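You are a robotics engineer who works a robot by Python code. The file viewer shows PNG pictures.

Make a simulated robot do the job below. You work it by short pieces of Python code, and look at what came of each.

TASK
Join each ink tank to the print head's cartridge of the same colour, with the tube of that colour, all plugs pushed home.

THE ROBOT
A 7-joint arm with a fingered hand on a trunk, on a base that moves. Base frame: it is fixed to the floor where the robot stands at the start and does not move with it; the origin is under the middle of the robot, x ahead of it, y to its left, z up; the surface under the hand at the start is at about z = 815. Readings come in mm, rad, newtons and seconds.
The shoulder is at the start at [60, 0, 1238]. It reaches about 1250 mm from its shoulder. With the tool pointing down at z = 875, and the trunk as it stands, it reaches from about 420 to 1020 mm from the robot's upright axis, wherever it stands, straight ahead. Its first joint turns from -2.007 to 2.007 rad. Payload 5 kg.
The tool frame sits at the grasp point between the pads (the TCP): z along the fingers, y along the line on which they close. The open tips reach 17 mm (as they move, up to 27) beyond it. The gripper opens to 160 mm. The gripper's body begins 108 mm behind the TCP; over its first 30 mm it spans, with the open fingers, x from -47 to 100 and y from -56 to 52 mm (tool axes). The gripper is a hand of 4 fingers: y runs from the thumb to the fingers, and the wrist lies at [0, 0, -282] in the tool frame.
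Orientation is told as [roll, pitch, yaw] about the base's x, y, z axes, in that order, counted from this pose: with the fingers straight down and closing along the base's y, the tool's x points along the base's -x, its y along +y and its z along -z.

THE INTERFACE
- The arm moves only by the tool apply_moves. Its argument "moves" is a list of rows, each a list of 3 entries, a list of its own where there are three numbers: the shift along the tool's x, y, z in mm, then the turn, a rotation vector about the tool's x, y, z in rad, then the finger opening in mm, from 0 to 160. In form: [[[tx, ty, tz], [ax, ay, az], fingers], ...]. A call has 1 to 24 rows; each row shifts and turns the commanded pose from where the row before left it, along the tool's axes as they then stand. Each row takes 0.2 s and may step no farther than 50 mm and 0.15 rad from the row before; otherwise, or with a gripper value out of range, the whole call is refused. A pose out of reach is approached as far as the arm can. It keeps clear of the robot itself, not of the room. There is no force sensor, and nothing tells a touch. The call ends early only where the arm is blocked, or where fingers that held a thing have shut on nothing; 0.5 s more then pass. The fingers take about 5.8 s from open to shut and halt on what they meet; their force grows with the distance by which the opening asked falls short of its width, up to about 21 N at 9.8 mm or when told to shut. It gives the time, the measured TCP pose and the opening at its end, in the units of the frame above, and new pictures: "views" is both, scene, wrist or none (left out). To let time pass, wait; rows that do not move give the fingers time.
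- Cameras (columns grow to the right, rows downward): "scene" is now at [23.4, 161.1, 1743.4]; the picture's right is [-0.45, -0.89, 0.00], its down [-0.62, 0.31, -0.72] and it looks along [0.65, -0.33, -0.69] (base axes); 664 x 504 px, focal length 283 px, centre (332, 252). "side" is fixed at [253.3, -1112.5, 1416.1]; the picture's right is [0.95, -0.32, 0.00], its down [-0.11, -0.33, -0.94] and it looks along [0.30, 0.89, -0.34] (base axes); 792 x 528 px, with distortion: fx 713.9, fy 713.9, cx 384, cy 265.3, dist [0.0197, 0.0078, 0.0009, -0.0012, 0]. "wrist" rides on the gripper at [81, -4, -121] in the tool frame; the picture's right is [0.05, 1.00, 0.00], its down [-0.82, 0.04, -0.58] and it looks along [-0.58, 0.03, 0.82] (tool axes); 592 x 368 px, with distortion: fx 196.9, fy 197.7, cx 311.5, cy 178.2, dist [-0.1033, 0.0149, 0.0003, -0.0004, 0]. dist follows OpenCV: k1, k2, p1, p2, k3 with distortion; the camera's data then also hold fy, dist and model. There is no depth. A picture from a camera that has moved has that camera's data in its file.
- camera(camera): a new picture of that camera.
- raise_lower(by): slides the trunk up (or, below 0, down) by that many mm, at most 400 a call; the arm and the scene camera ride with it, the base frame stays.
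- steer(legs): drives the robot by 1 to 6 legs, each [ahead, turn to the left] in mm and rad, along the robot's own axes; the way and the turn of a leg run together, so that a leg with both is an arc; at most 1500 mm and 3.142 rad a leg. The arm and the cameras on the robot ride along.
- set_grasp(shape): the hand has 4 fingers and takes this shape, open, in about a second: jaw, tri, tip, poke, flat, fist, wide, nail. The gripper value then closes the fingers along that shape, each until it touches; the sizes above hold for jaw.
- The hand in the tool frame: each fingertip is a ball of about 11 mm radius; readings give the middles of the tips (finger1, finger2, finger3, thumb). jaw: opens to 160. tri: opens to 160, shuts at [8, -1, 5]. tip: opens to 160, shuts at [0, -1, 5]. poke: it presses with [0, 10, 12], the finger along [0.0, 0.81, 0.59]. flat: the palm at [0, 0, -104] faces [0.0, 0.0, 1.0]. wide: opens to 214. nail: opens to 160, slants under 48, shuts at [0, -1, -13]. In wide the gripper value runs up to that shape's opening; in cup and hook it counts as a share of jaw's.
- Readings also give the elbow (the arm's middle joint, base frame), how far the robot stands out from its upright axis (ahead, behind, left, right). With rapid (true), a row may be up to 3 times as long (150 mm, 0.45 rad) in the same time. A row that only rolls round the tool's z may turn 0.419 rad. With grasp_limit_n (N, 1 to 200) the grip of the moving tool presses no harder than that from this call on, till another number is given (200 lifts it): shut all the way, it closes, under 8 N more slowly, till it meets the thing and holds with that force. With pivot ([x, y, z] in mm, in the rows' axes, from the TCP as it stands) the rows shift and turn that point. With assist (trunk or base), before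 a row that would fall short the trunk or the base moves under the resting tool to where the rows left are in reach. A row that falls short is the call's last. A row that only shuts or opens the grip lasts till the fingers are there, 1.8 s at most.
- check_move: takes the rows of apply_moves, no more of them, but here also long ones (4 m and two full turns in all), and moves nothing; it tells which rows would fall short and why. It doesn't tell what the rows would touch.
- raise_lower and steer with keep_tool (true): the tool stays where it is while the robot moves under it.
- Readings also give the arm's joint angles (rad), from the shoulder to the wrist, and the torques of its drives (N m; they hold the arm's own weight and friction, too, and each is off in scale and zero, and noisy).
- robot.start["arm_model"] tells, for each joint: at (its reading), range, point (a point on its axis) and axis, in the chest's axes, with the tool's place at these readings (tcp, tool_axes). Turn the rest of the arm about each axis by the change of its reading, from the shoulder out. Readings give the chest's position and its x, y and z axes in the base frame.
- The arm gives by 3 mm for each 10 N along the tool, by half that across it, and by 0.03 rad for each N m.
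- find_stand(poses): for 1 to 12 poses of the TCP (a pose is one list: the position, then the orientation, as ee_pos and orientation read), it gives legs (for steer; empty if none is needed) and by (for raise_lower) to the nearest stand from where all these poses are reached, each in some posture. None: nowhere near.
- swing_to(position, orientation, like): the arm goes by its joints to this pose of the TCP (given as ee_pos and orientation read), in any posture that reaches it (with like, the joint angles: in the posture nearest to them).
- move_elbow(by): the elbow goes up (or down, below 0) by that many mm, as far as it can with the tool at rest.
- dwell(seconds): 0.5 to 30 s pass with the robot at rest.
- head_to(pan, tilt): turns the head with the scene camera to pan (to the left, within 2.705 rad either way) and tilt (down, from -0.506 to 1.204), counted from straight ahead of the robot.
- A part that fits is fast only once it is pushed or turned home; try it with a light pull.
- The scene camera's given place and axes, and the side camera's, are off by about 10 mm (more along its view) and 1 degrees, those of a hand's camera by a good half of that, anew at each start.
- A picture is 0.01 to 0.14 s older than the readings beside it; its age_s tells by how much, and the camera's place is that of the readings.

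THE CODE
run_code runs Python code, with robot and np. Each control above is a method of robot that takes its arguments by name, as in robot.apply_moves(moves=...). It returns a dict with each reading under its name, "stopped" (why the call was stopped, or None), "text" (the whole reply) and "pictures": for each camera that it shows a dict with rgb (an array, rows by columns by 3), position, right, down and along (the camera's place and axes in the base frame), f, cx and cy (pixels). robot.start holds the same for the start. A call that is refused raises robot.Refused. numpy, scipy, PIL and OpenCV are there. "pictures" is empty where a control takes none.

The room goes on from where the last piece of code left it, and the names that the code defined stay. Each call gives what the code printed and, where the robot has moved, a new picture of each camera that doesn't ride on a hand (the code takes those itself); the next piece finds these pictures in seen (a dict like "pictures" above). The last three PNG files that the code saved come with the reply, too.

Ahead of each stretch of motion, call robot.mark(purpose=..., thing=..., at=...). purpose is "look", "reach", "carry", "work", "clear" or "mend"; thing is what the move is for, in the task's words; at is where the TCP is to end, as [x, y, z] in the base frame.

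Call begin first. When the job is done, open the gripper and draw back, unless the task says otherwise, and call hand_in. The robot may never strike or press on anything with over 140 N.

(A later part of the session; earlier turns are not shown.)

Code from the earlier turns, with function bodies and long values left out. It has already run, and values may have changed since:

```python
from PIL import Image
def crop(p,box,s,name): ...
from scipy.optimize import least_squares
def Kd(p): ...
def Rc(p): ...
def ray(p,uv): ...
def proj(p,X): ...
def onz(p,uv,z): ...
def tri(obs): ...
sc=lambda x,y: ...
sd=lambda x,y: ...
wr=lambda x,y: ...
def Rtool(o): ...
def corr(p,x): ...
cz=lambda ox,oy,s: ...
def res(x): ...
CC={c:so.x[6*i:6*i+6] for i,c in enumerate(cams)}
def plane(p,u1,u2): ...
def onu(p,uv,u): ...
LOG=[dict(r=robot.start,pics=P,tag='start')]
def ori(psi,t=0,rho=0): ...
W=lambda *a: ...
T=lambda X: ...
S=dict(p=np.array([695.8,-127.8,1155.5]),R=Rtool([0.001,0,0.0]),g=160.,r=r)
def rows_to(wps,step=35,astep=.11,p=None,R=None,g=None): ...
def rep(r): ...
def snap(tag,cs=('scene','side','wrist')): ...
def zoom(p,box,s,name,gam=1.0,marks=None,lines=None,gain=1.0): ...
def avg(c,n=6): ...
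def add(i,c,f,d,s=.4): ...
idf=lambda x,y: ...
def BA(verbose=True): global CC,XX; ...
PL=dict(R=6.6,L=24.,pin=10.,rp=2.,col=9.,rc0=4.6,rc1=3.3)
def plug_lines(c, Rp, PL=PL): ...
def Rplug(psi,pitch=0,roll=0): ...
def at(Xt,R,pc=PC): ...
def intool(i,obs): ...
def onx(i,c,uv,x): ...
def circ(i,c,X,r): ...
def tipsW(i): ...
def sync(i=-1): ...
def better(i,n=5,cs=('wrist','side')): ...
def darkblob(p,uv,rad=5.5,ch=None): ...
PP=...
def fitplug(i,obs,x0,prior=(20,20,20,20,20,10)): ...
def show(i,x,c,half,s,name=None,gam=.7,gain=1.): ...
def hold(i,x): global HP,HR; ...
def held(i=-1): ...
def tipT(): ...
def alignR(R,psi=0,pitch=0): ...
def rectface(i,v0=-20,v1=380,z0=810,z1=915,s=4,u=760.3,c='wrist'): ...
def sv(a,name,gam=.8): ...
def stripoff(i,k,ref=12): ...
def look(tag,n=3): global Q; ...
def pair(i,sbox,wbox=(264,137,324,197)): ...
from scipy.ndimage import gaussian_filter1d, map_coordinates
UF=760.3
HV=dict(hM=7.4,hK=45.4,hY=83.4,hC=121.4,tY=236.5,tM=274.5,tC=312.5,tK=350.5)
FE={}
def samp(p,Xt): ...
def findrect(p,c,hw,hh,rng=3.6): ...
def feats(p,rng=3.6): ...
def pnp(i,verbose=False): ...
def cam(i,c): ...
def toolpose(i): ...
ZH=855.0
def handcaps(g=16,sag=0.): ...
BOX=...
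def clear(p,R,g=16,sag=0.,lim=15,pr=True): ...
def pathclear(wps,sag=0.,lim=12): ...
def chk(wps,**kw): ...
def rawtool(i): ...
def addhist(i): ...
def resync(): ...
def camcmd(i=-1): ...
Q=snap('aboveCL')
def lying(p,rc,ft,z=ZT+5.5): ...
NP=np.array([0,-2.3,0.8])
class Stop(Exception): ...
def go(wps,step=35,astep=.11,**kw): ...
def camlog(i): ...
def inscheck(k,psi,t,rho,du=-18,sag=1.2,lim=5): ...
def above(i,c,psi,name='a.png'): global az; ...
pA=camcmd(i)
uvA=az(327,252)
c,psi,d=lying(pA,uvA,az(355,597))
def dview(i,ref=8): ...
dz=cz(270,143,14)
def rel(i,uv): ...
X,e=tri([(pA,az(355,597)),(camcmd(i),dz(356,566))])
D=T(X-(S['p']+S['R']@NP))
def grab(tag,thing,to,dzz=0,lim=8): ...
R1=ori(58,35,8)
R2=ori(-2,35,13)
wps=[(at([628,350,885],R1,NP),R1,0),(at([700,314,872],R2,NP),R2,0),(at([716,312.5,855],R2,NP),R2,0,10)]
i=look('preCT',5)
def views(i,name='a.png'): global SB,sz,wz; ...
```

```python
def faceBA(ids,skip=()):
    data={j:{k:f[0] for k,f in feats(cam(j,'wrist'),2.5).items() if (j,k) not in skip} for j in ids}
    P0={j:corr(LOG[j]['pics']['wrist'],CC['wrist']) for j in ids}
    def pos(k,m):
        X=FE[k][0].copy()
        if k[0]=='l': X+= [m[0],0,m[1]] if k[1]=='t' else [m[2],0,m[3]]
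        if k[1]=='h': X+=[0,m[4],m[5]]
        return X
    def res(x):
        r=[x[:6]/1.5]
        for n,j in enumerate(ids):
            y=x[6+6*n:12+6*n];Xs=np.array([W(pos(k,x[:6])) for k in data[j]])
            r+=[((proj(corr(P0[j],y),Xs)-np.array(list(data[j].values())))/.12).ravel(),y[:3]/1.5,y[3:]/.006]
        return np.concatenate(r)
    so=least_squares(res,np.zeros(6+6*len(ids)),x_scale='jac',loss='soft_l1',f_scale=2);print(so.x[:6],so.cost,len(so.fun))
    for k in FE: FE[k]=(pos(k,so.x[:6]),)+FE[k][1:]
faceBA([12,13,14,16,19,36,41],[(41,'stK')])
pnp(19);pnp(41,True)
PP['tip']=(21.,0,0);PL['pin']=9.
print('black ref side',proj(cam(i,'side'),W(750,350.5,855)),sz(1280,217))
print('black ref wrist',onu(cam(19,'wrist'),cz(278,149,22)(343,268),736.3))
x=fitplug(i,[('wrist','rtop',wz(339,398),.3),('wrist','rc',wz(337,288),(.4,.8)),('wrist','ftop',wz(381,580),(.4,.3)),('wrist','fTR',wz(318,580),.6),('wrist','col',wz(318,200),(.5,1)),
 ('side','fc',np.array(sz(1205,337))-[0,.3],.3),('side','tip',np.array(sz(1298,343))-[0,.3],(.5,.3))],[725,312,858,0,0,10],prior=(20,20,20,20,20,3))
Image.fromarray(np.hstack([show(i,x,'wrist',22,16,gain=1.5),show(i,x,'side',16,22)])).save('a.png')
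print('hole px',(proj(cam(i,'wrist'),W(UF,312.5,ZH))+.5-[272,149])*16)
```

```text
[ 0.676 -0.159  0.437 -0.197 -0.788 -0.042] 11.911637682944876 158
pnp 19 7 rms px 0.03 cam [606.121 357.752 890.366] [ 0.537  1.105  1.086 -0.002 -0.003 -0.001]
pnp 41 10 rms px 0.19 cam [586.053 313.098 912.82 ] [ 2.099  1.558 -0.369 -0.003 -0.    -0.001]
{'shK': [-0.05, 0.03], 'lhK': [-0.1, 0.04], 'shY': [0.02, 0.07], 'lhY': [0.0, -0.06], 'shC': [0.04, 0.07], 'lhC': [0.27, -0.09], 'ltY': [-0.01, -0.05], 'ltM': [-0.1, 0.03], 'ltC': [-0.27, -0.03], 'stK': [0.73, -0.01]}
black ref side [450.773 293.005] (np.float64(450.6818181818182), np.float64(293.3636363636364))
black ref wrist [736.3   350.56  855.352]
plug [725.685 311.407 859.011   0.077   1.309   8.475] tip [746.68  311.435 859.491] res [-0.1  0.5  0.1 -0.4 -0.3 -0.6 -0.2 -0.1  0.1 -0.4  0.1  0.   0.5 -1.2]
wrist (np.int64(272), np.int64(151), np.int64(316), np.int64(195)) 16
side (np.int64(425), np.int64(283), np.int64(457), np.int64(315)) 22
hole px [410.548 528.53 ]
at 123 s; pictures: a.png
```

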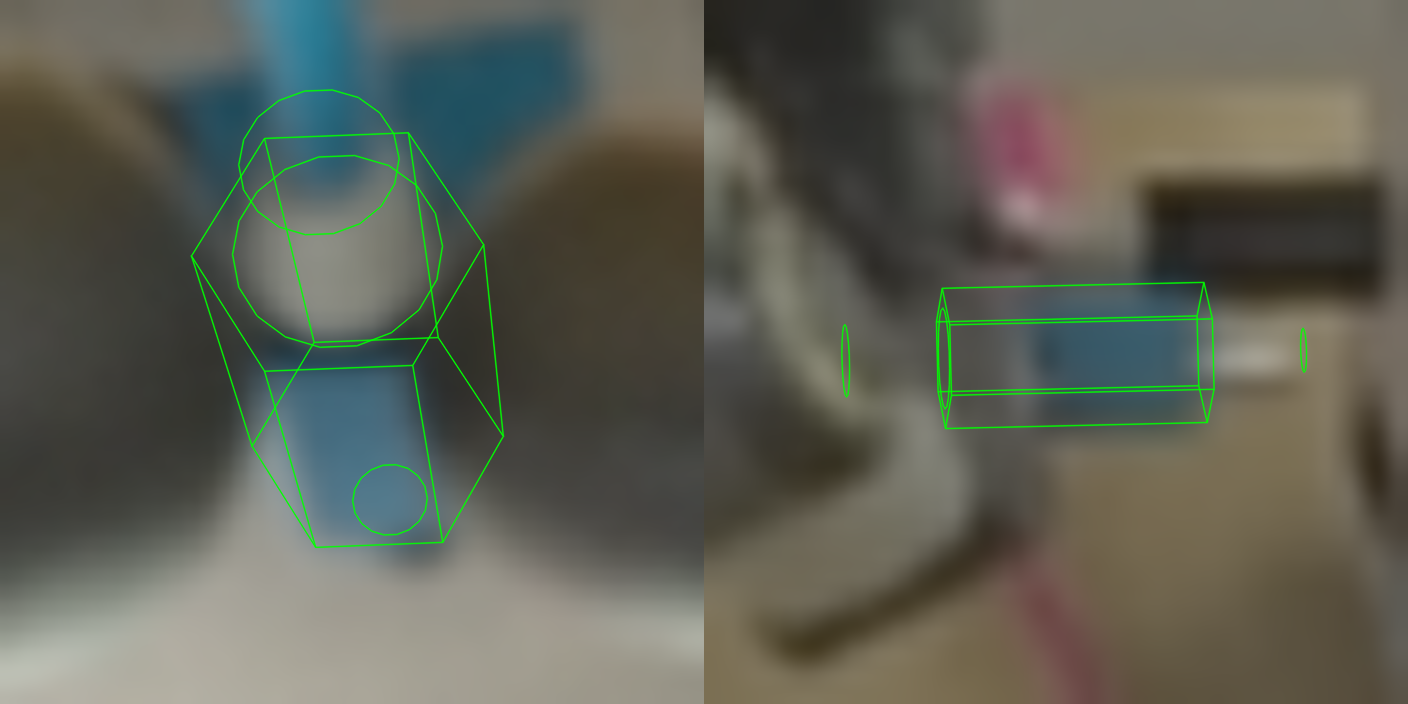

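```python
ZH=855.6
for k in ('hM','hK','hY','hC'): HV[k]-=.8
x[4]=.9;hold(i,x)
def aim(i,k,du,psi=0,pitch=0):
    # target in commanded coordinates, from the measured pose at snap i
    tp,tR=toolpose(i);Ri=alignR(tR,psi,pitch);pt=at([UF+du,HV[k],ZH],Ri,tipT())
    return S['p']+(pt-tp),Ri@tR.T@S['R']
def pview(i,k,uc,name='a.png',roll=0):
    xi=[uc,HV[k],ZH,0,0,roll]
    Image.fromarray(np.hstack([show(i,xi,'wrist',22,16,gain=1.6),show(i,xi,'side',16,22,gain=1.3)])).save(name)
p1,Ri=aim(i,'tC',-4)
robot.mark(purpose='work',thing='cyan tube, plug into the cyan tank',at=list(p1+W(14,0,0)))
r=go([(p1,Ri,0,4),(p1+W(8,0,0),Ri,0,2)])
i=look('pushCT1');pnp(i);x=held(i);print(x)
pview(i,'tC',x[0],roll=x[5])
```

```text
stop None t 125.0 cmdT [732.718 315.257 852.858] meas-cmd [-2.103 -0.741  0.042] rot [-0.001 -0.005  0.002] g 4.4
 tips [[30.8, 94.3, 5.0], [0.1, 12.4, -11.6], [-29.8, 94.9, 5.0], [0.0, -16.9, -13.4]] q [0.042, 0.916, 0.26, 1.997, 0.552, -0.468, -1.714] chest [0.2, -0.7, 1236.1] tau [4.25, -39.59, 3.67, -12.01, -0.44, -1.47, 0.22]
snap 42 pushCT1 cam in cmd [  82.44    -5.717 -121.838] [-0.494 -0.465  1.464]
pnp 42 8 rms px 0.11 cam [603.145 313.292 911.367] [ 0.966  0.974 -0.301 -0.003  0.    -0.001]
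[742.068 312.054 855.738   0.204   0.153   8.623]
wrist (np.int64(272), np.int64(150), np.int64(316), np.int64(194)) 16
side (np.int64(433), np.int64(284), np.int64(465), np.int64(316)) 22
at 125 s; pictures: scene, side, a.png
```

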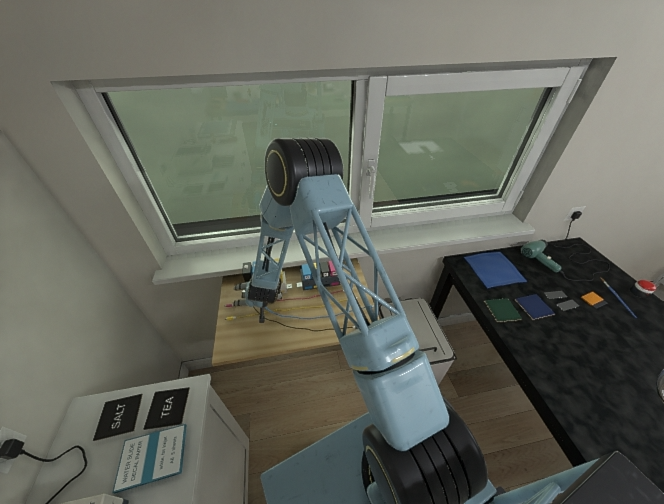

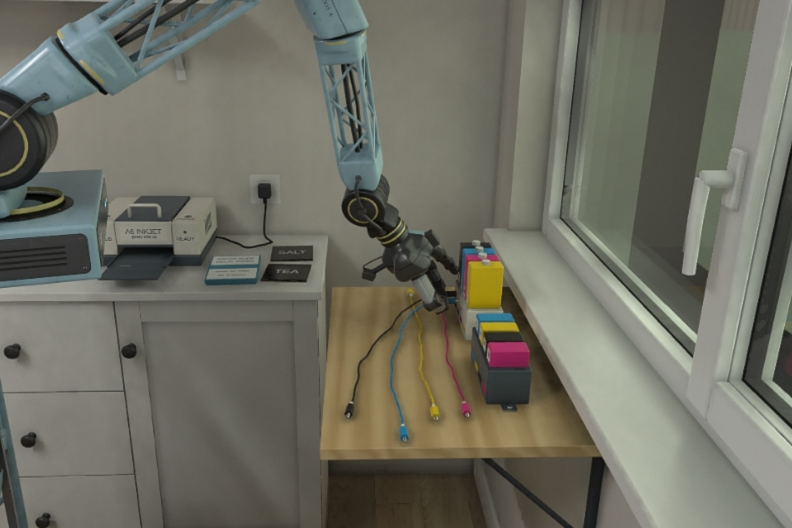

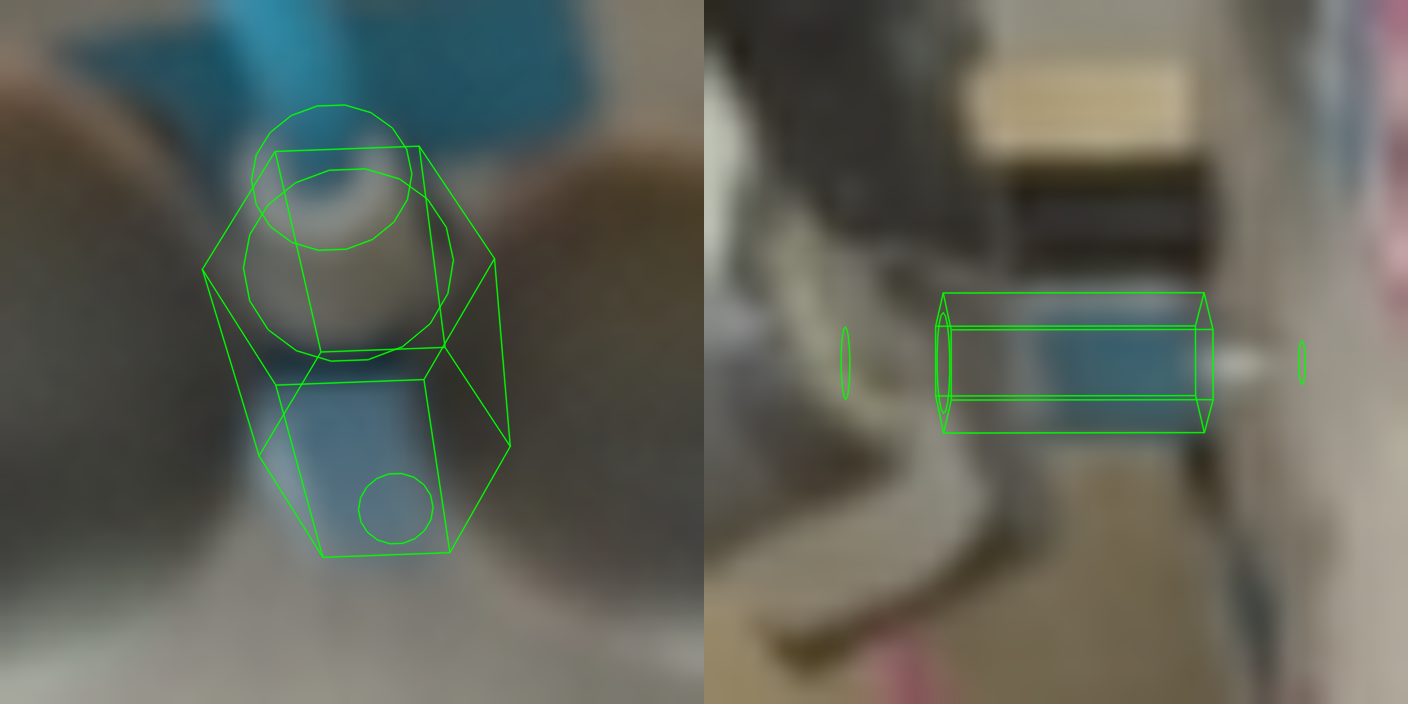

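```python
r=go([(S['p']+W(1,.4,0),None,0,.5),(S['p']+W(8.5,.4,0),None,0,1.3)],grasp_limit_n=200)
i=look('pushCT2');pnp(i);x=held(i);print(x)
pview(i,'tC',x[0],roll=x[5])
```

```text
stop None t 127.2 cmdT [741.218 315.657 852.858] meas-cmd [-4.235  0.594  1.142] rot [-0.001 -0.005  0.002] g 3.3
 tips [[30.2, 93.8, 3.9], [-0.2, 12.3, -11.6], [-30.6, 94.2, 4.0], [-0.1, -15.8, -14.1]] q [0.038, 0.92, 0.253, 1.981, 0.555, -0.452, -1.717] chest [-0.0, -0.6, 1236.1] tau [6.37, -41.64, 2.85, -17.25, -0.55, -2.42, 0.31]
snap 43 pushCT2 cam in cmd [  84.47    -5.501 -122.903] [-0.493 -0.464  1.464]
pnp 43 7 rms px 0.2 cam [609.425 313.504 911.51 ] [ 0.491  1.414 -0.419 -0.003  0.002 -0.001]
[748.342 312.524 855.862   0.304   0.145   8.639]
wrist (np.int64(272), np.int64(150), np.int64(316), np.int64(194)) 16
side (np.int64(436), np.int64(284), np.int64(468), np.int64(316)) 22
at 127 s; pictures: scene, side, a.png
```

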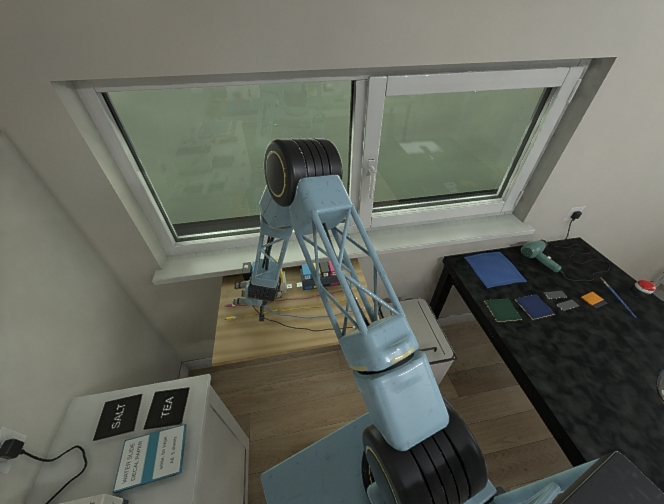

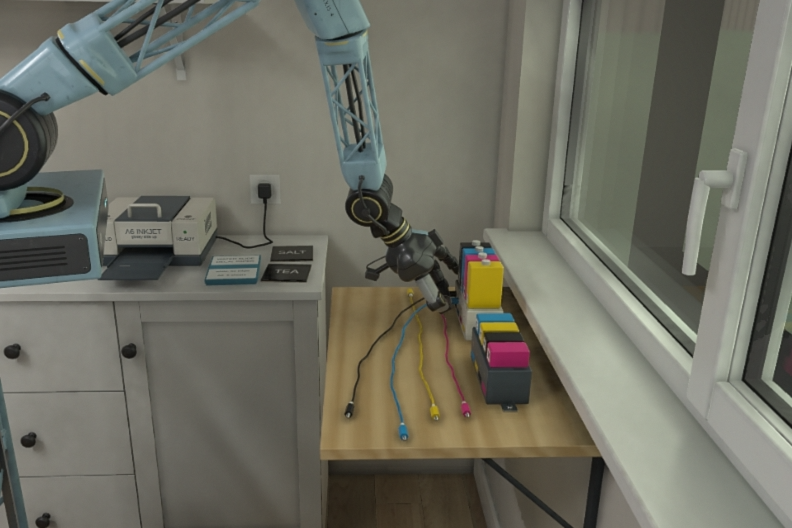

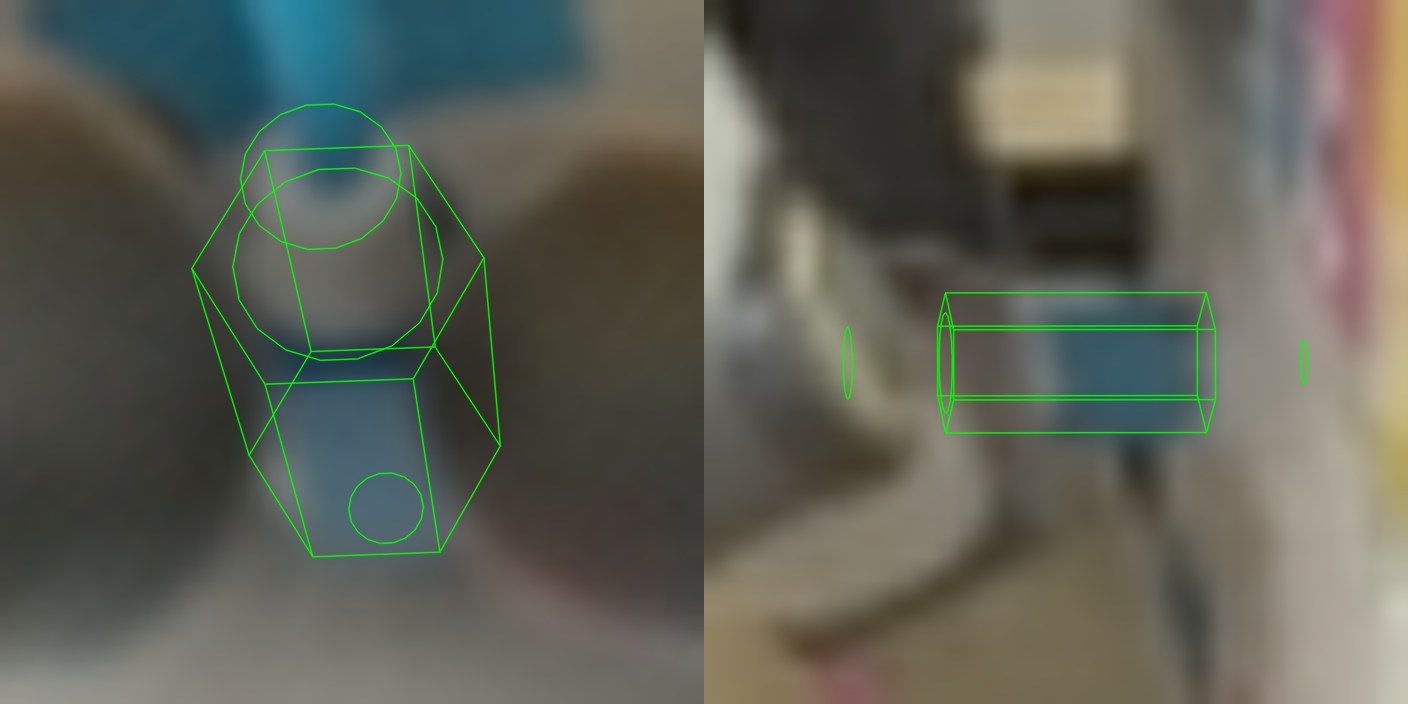

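```python
r=go([(S['p']+W(4.5,0,0),None,0,1.5)])
i=look('pushCT3');pnp(i);x=held(i);print(x)
pview(i,'tC',748.3,roll=x[5])
```

```text
stop None t 128.2 cmdT [745.718 315.657 852.858] meas-cmd [-4.668  0.208  1.242] rot [-0.001 -0.004  0.002] g 3.3
 tips [[30.2, 93.8, 3.9], [-0.2, 12.3, -11.6], [-30.6, 94.2, 4.0], [-0.1, -15.8, -14.1]] q [0.037, 0.922, 0.248, 1.974, 0.557, -0.443, -1.719] chest [-0.3, -0.7, 1236.1] tau [6.11, -43.02, 2.59, -19.12, -0.87, -3.43, 0.17]
snap 44 pushCT3 cam in cmd [  85.294   -6.114 -124.123] [-0.494 -0.466  1.464]
pnp 44 7 rms px 0.21 cam [612.301 313.432 912.024] [ 1.098  1.328 -0.626 -0.001  0.002 -0.001]
[751.134 312.42  856.167   0.29    0.059   8.641]
wrist (np.int64(272), np.int64(148), np.int64(316), np.int64(192)) 16
side (np.int64(436), np.int64(284), np.int64(468), np.int64(316)) 22
at 128 s; pictures: scene, side, a.png
```

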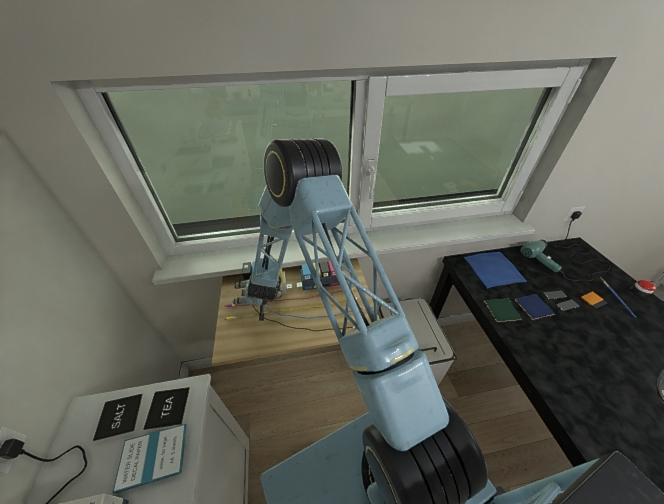

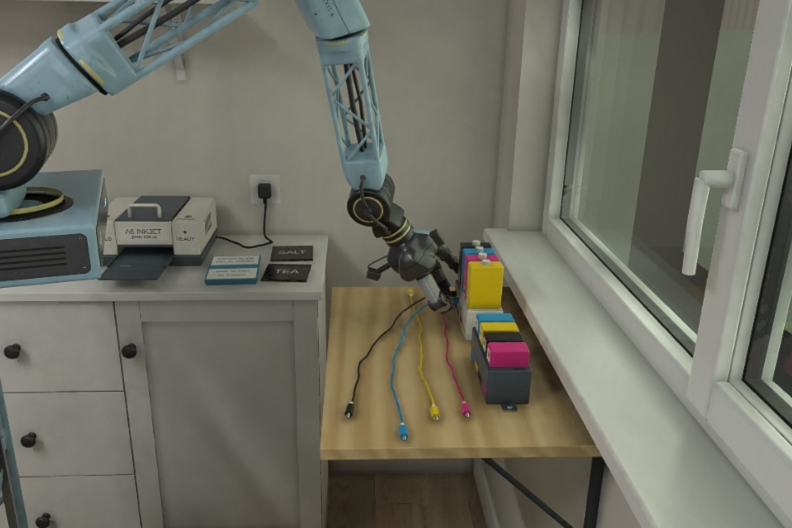

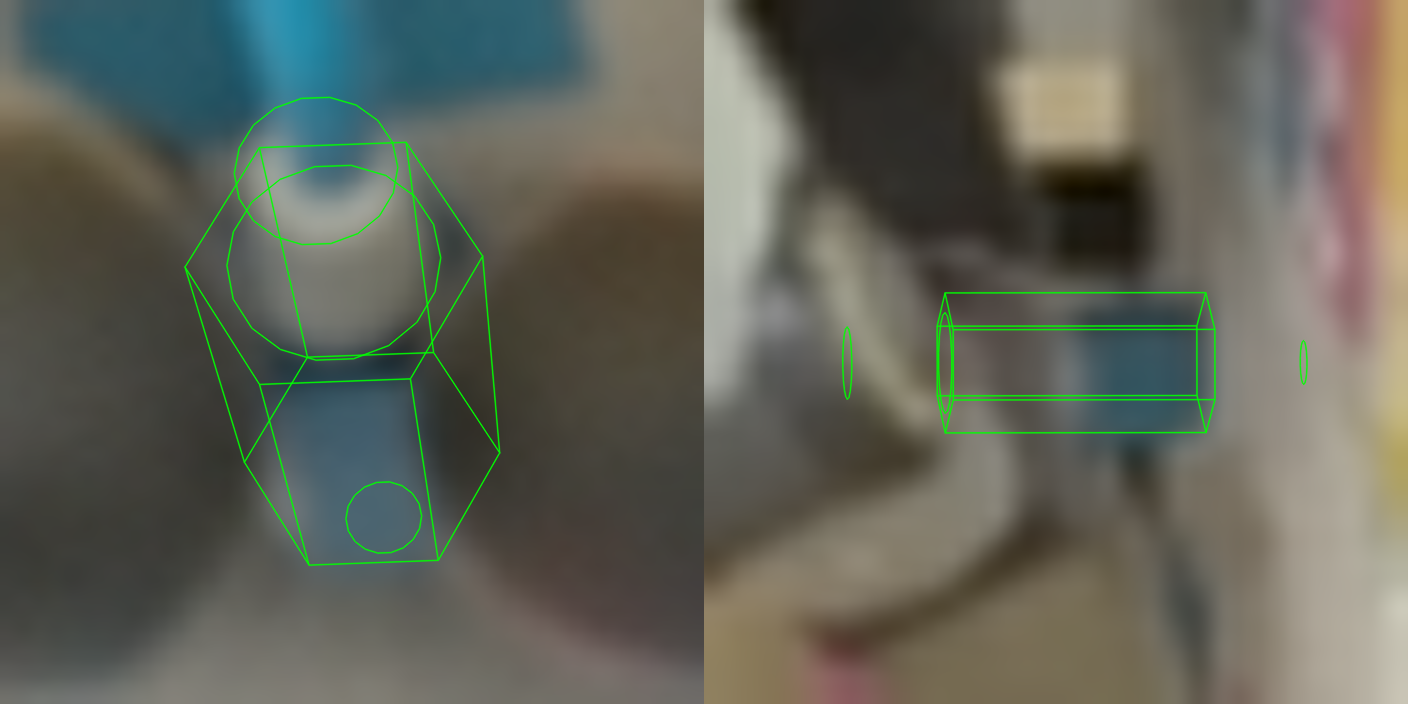

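```python
def prof(i,k,u0=722,u1=768,dzz=-.7):
    p=cam(i,'side');us=np.arange(u0,u1,.1);X=np.zeros((7,len(us),3));X[...,0]=us;X[...,1]=HV[k]-3;X[...,2]=ZH+1.5+dzz+np.linspace(-3,3,7)[:,None]
    return us,samp(p,X).mean(0)
def edges(i,k):
    us,A=prof(i,k);g=A@[.6,.3,.1];G=gaussian_filter1d(g,8,order=1)
    m=(us>752)&(us<764);m2=(us>730)&(us<742)
    return round(us[m][np.abs(G[m]).argmax()],1),round(us[m2][np.abs(G[m2]).argmax()],1)
for j in (16,17,18,19,41,42): print('K',j,edges(j,'tK'))
for j in (42,43,44): print('C',j,edges(j,'tC'))
```

```text
K 16 (np.float64(756.4), np.float64(738.5))
K 17 (np.float64(760.0), np.float64(741.7))
K 18 (np.float64(760.4), np.float64(741.9))
K 19 (np.float64(760.5), np.float64(741.9))
K 41 (np.float64(760.5), np.float64(736.5))
K 42 (np.float64(760.4), np.float64(740.8))
C 42 (np.float64(754.0), np.float64(738.9))
C 43 (np.float64(759.9), np.float64(730.0))
C 44 (np.float64(760.3), np.float64(732.9))
at 128 s; pictures: none, as the robot has not moved
```

```python
r=go([(S['p']+W(-6.8,0,0),None,0,3)])
i=look('pullCT');pnp(i);print(held(i),edges(i,'tC'))
zoom(Q['side'],(330,380,490,460),8,'a.png',.8);
```

```text
stop None t 129.2 cmdT [738.918 315.657 852.858] meas-cmd [ 1.679 -0.027  1.442] rot [ 0.001 -0.001  0.   ] g 2.1
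 tips [[30.2, 93.8, 3.9], [-0.2, 12.3, -11.6], [-30.6, 94.2, 4.0], [-1.4, -15.8, -13.1]] q [0.037, 0.918, 0.25, 1.977, 0.553, -0.443, -1.716] chest [0.6, 1.2, 1236.8] tau [2.73, -36.71, 5.23, -8.52, -0.05, -0.34, 0.41]
snap 45 pullCT cam in cmd [  79.115   -4.417 -121.585] [-0.493 -0.466  1.467]
pnp 45 7 rms px 0.16 cam [612.115 313.356 912.394] [-0.269  0.29  -0.27  -0.001  0.002 -0.002]
[750.891 312.227 856.397   0.208   0.003   8.724] (np.float64(760.2), np.float64(732.4))
at 129 s; pictures: scene, side, a.png
```

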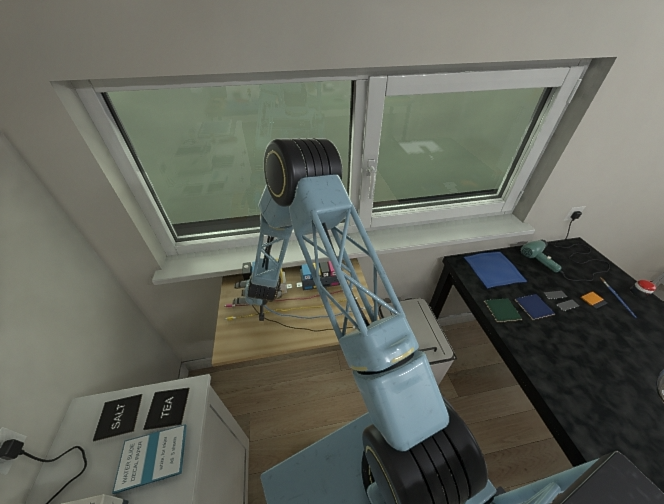

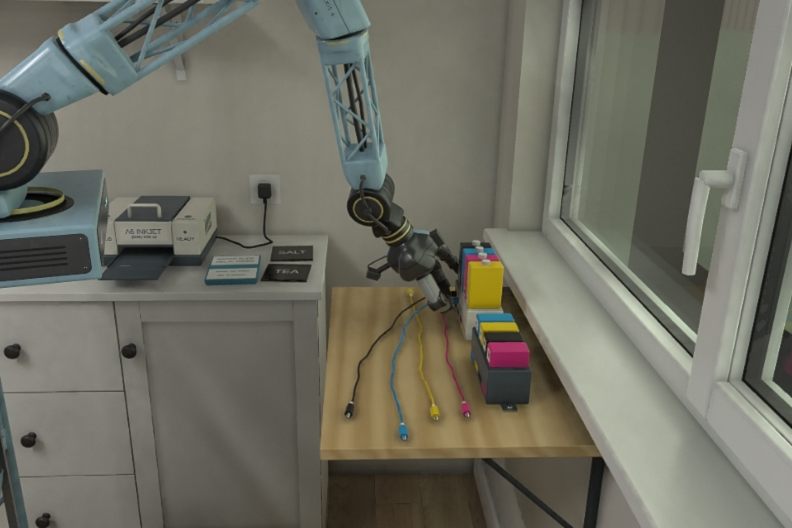

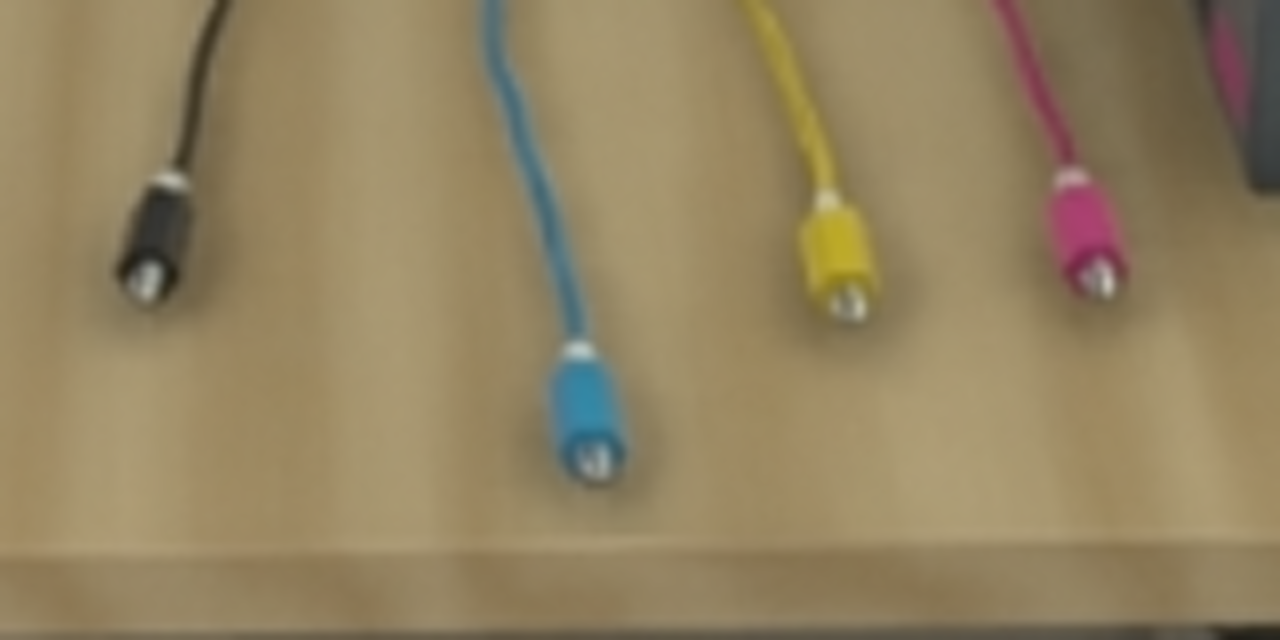

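```python
z8=cz(330,380,8);ps=cam(i,'side')
A=T(onz(ps,z8(579,352),822.5));B=T(onz(ps,z8(594,453),821));d=(B-A)*[1,1,0];d/=np.linalg.norm(d);psi=np.degrees(np.arctan2(d[1],d[0]));c=B-12*d;print(A,B,c,psi)
BOX['pC']=([727,306,849.5],[760,319,861])
def release(thing,back=1.3,up=32):
    robot.mark(purpose='clear',thing=thing,at=list(S['p']+W(-8,0,up)))
    u_=-S['R'][:,2].copy();u_=T(u_);u_[0]=0;u_/=np.linalg.norm(u_)
    go([(S['p']+W(back,0,0),None,0),(S['p']+W(back,0,0),None,16),(S['p']+W(u_*up+[-8,0,0]),None,16,11)])
release('cyan tube, plug in the cyan tank')
R=ori(psi,33,6.5)
robot.mark(purpose='reach',thing='cyan tube, plug for the print head',at=list(W(c-9*d)))
wps=[(W(680,250,930),ori(-10,35,10),16),(W(630,0,915),ori(-65,34,7),16),(at(c-14*d+[0,0,30],R,NP),R,16,25)]
pathclear(wps);chk(wps);clear(at(c-9.5*d+[0,0,-2.5],R,NP),R)
r=go(wps,step=32)
i=look('aboveCR2',2);addhist(i);resync();above(i,c,psi)
```

```text
[621.436 -81.136 822.5  ] [ 622.21  -112.008  821.   ] [ 621.909 -100.012  821.   ] -88.56321534283927
stop None t 131.7 cmdT [730.918 309.39  884.238] meas-cmd [-2.167 -1.034 -0.038] rot [0.    0.001 0.002] g 16.8
 tips [[29.8, 122.1, -11.8], [-0.4, 19.5, -11.9], [-30.1, 125.3, -15.9], [0.2, -21.3, -14.0]] q [0.033, 0.846, 0.239, 2.026, 0.565, -0.415, -1.709] chest [0.1, 1.1, 1236.8] tau [3.09, -37.68, 3.9, -10.81, -0.41, -1.0, 0.08]
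[680. 250. 930.] {}
[630.  -0. 915.] {}
[624. -86. 852.] {'head:f10': 6.0, 'cart:f10': 10.3}
every row is in reach
fingertips at the last pose, as now bent (base frame): [[701.0, -256.0, 859.0], [593.0, -253.0, 864.0], [687.0, -302.0, 895.0], [555.0, -242.0, 861.0]]
{'table:th1': 0.8, 'table:th0': 0.8, 'mR:f10': 1.5, 'table:f10': 3.3, 'yR:f20': 5.4, 'yR:f21': 5.4, 'mR:f11': 5.4, 'table:f20': 5.5, 'kR:th1': 10.3, 'table:f21': 13.1}
stop None t 135.6 cmdT [623.756 -85.525 851.927] meas-cmd [ 0.184 -0.705 -0.427] rot [-0.     0.002  0.002] g 16.8
 tips [[29.8, 122.1, -11.8], [-0.4, 19.5, -11.9], [-30.1, 125.3, -15.9], [0.2, -21.3, -14.0]] q [0.157, 0.862, -0.035, 2.086, 1.782, -0.571, -1.728] chest [0.2, 1.3, 1237.3] tau [4.19, -37.53, -1.1, -9.32, -0.33, -1.05, 0.33]
snap 46 aboveCR2 cam in cmd [  80.534   -4.185 -118.96 ] [-0.491 -0.468  1.464]
resync [ 0.235 -0.287 -0.422] [0.001 0.001 0.001] rms 0.68
at 136 s; pictures: scene, side, a.png
```

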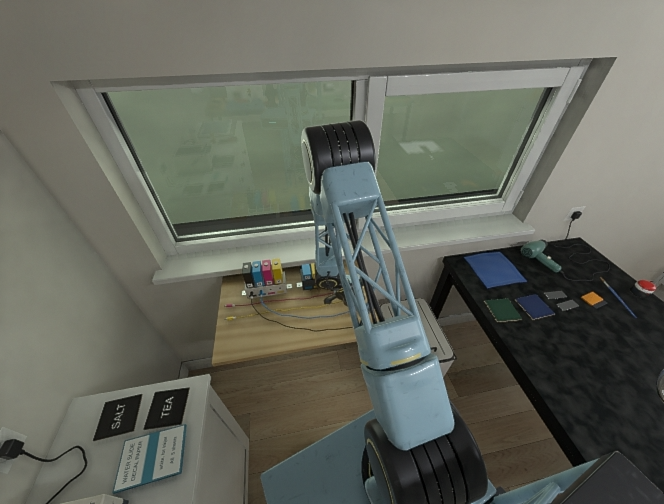

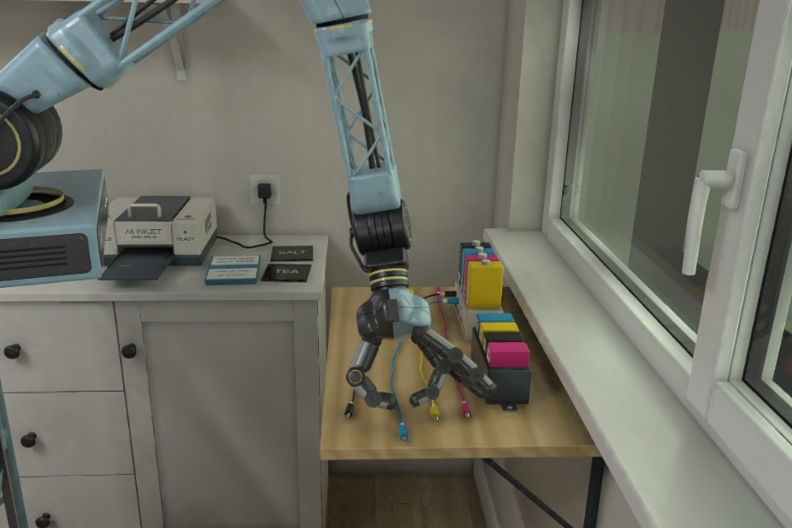

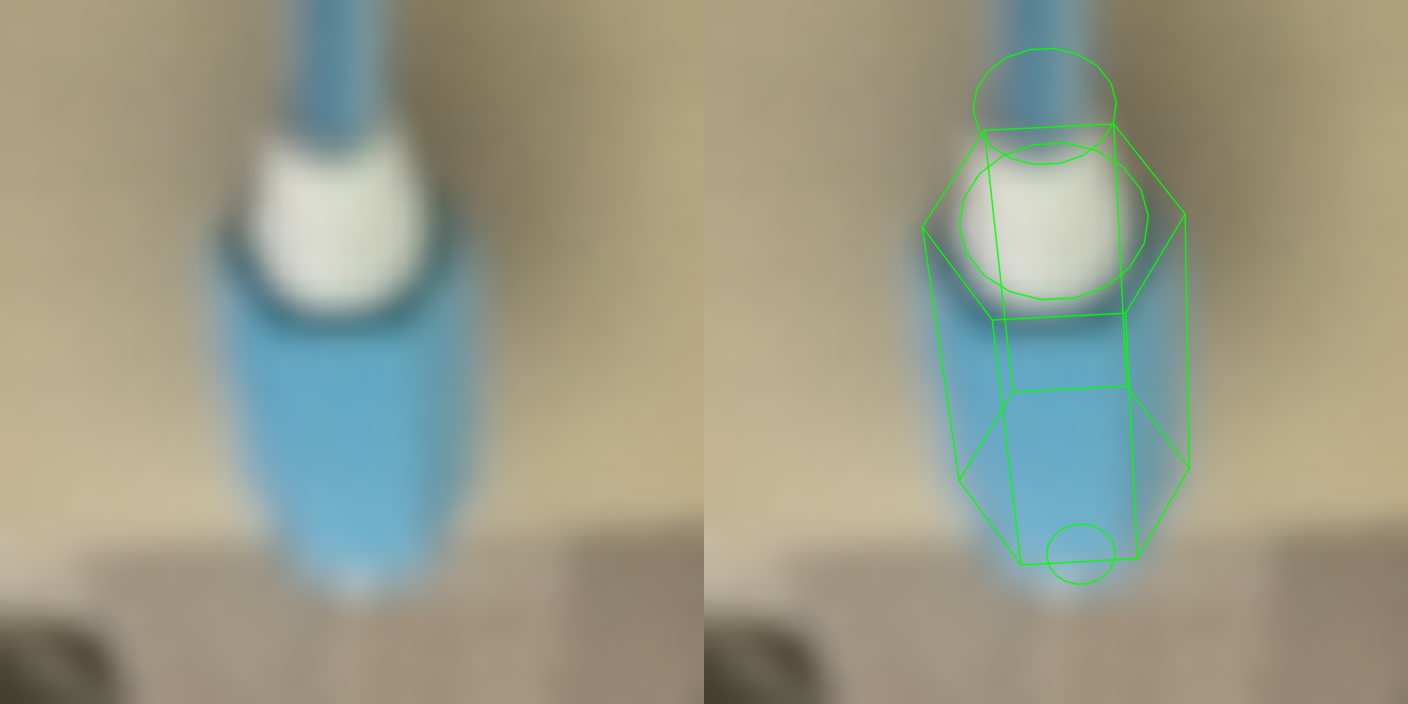

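```python
pA=camcmd(i);uvA=az(340,238)
c,psi,d=lying(pA,uvA,az(356,585))
R=ori(psi,33,5.5)
wps=[(at(c-10*d+[0,0,10],R,NP),R,16,10),(at(c-9.8*d+[0,0,-2.6],R,NP),R,16,4.5)]
pathclear(wps,lim=6)
r=go(wps)
i=look('downCR2',3);dview(i,39)
```

```text
lying [ 621.094 -102.033  821.   ] -89.97118776654825 25.153460892338003
[623. -92. 832.] {}
[623. -92. 819.] {'mR:f10': 0.4, 'table:f10': 1.0, 'table:th0': 1.2, 'table:th1': 1.5, 'mR:f11': 3.4, 'table:f20': 5.1}
stop None t 137.3 cmdT [623.314 -91.796 819.288] meas-cmd [-1.27   0.959  0.212] rot [-0.    -0.004 -0.002] g 16.8
 tips [[30.3, 122.6, -12.9], [-0.4, 19.5, -11.9], [-30.1, 125.3, -15.9], [0.2, -21.3, -14.0]] q [0.164, 0.927, -0.038, 2.051, 1.777, -0.564, -1.696] chest [0.1, 1.0, 1237.3] tau [3.18, -37.55, -0.82, -8.04, -0.29, -1.09, 0.14]
snap 47 downCR2 cam in cmd [  80.876   -5.572 -121.214] [-0.491 -0.465  1.471]
at 137 s; pictures: scene, side, a.png
```

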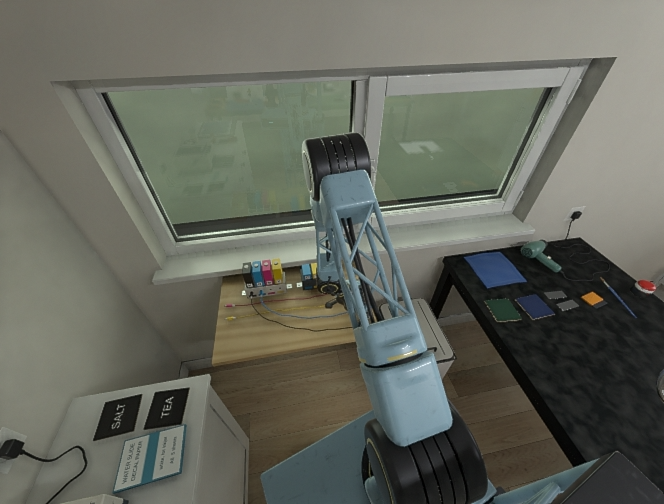

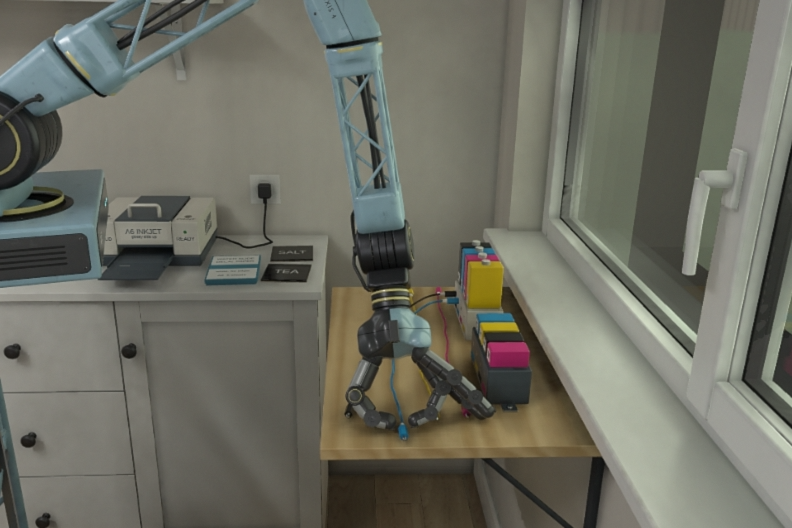

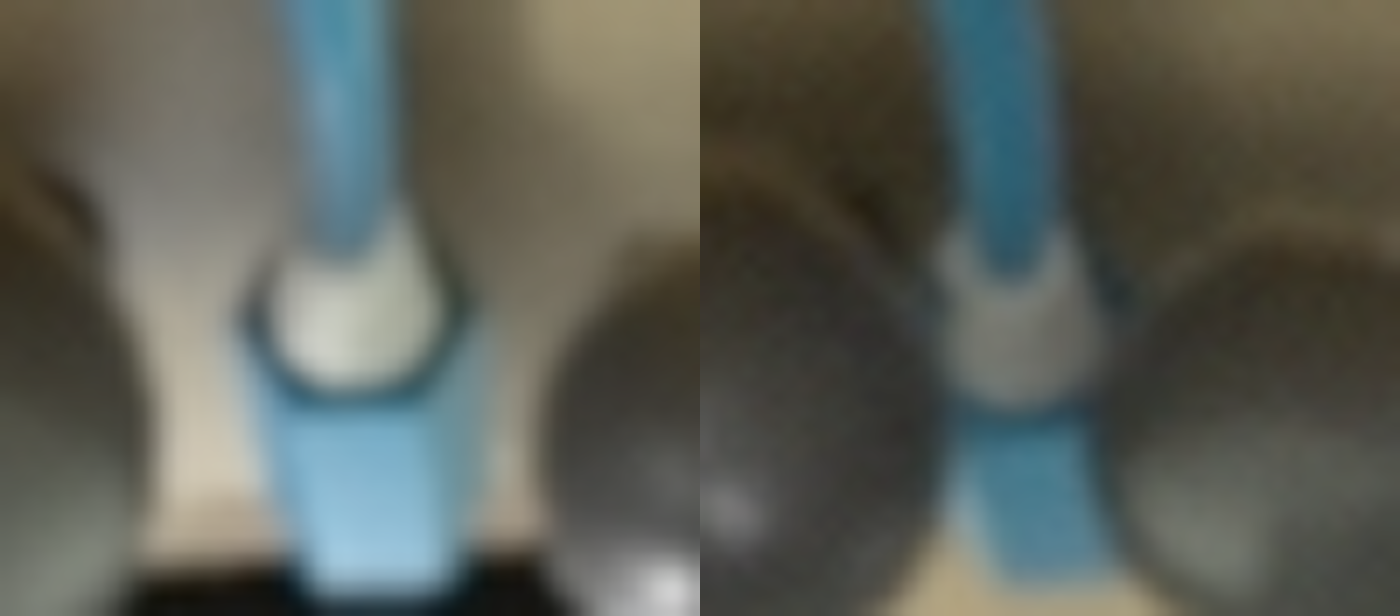

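```python
rel(i,dz(354,320))
grab('CR2','cyan tube, plug for the print head',[740,120.6,855],-.8)
```

```text
rear rel NP: along -3.0 side 0.5 z 2.8 | on plane along -2.4 [621.561 -89.229 821.221]
stop None t 139.3 cmdT [623.314 -91.796 818.488] meas-cmd [-0.57   1.057  1.612] rot [ 0.006 -0.014  0.001] g 4.6
 tips [[30.5, 118.1, -8.9], [0.2, 12.1, -11.8], [-30.5, 107.9, -3.5], [-0.4, -17.0, -13.9]] q [0.161, 0.925, -0.045, 2.056, 1.758, -0.553, -1.676] chest [0.3, -0.3, 1238.3] tau [2.08, -35.52, -0.97, -5.16, -0.12, -0.66, -0.1]
snap 48 shutCR2 cam in cmd [  79.236   -3.998 -122.005] [-0.495 -0.457  1.479]
stop None t 140.4 cmdT [623.314 -91.796 836.488] meas-cmd [-1.172  0.258  1.112] rot [-0.    -0.001  0.001] g 4.0
 tips [[30.1, 104.1, -0.7], [-0.5, 11.9, -11.0], [-29.3, 100.6, 1.4], [0.2, -16.4, -12.8]] q [0.176, 0.892, -0.026, 2.063, 1.801, -0.578, -1.738] chest [0.3, -0.4, 1238.3] tau [3.28, -36.85, -0.99, -8.88, -0.4, -1.08, 0.14]
snap 49 liftCR2 cam in cmd [  79.958   -6.509 -120.606] [-0.491 -0.466  1.469]
at 141 s; pictures: scene, side, a.png
```

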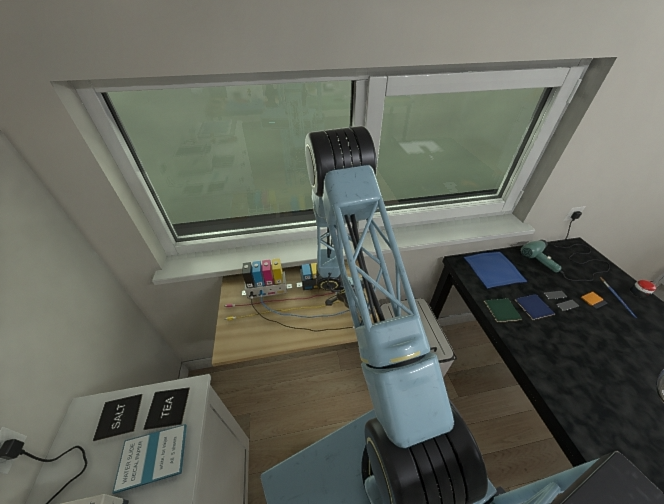

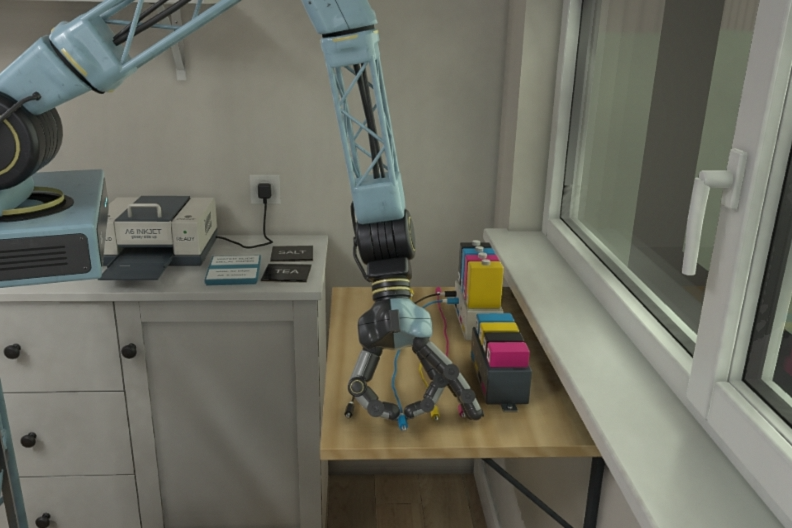

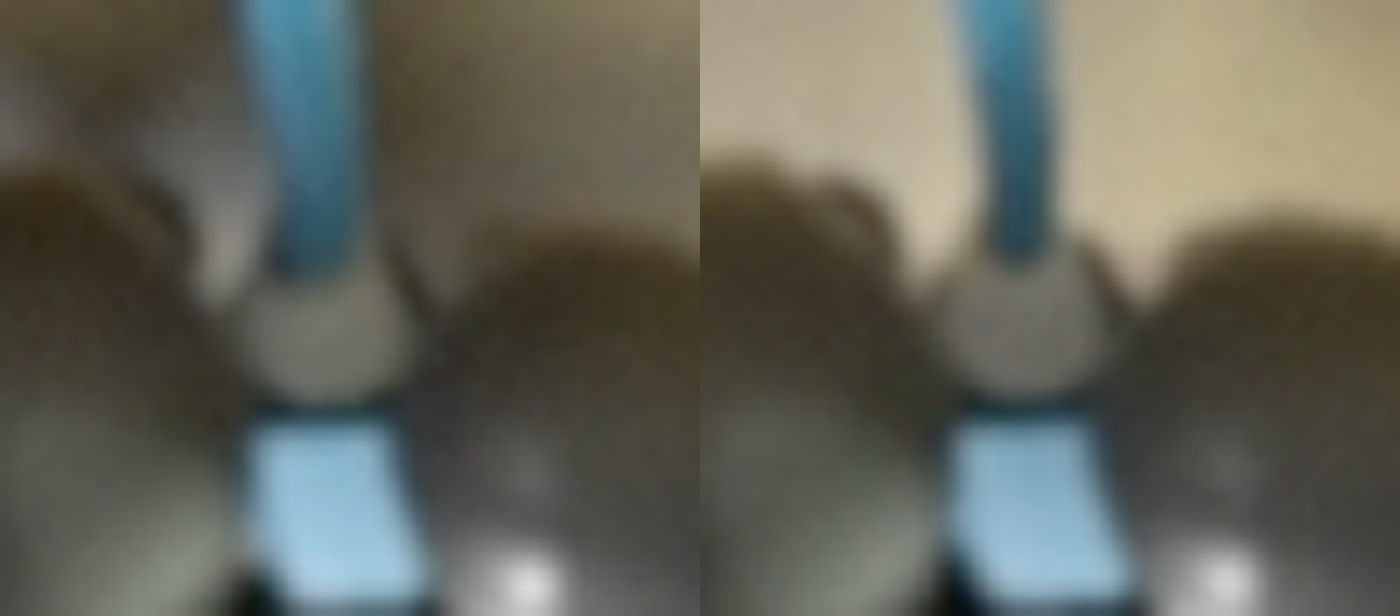

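```python
R1=ori(-72,33,10);R2=ori(-25,33,24);R3=ori(-2,33,31)
wps=[(at([615,-55,880],R1,NP),R1,0),(at([665,70,880],R2,NP),R2,0),(at([700,118,866],R3,NP),R3,0),(at([714,121.5,853],R3,NP),R3,0,10)]
pathclear(wps,1.2);chk(wps)
r=go(wps,step=24,astep=.1,grasp_limit_n=11)
i=look('preCH',5);addhist(i);resync();pnp(i,True);views(i)
zoom(Q['wrist'],(0,0,592,368),2,'b.png',.8);
```

```text
[617. -54. 881.] {'mR:f10': -6.3, 'table:f10': 5.3}
[665.  72. 882.] {}
[700. 120. 868.] {}
[714. 123. 855.] {}
every row is in reach
fingertips at the last pose, as now bent (base frame): [[725.0, 21.0, 896.0], [715.0, -73.0, 869.0], [767.0, -11.0, 923.0], [706.0, -96.0, 856.0]]
stop None t 145.1 cmdT [713.621 123.14  854.76 ] meas-cmd [-2.972  0.33  -0.36 ] rot [ 0.003  0.001 -0.001] g 3.9
 tips [[29.9, 97.2, 3.6], [0.1, 12.0, -12.1], [-29.8, 96.2, 4.2], [0.2, -16.4, -12.8]] q [0.66, 0.963, 0.398, 2.162, -0.482, -0.531, -1.115] chest [1.3, -0.0, 1239.3] tau [4.87, -36.36, 6.93, -7.22, -0.29, -1.32, 0.28]
snap 50 preCH cam in cmd [  83.478   -5.016 -121.432] [-0.491 -0.467  1.466]
resync [-0.568 -0.006 -0.2  ] [ 0.  0. -0.] rms 0.77
pnp 50 8 rms px 0.04 cam [584.98  102.251 910.3  ] [1.147 1.899 0.482 0.    0.002 0.001]
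{'lhK': [0.03, 0.06], 'lhY': [-0.03, -0.01], 'lhC': [0.05, -0.07], 'stY': [-0.02, -0.03], 'ltY': [-0.08, 0.07], 'stM': [0.02, 0.02], 'stC': [0.03, 0.01], 'stK': [0.01, -0.04]}
NP [712.843 121.942 853.834] cmd [713.431 121.494 852.799]
at 145 s; pictures: scene, side, a.png, b.png
```

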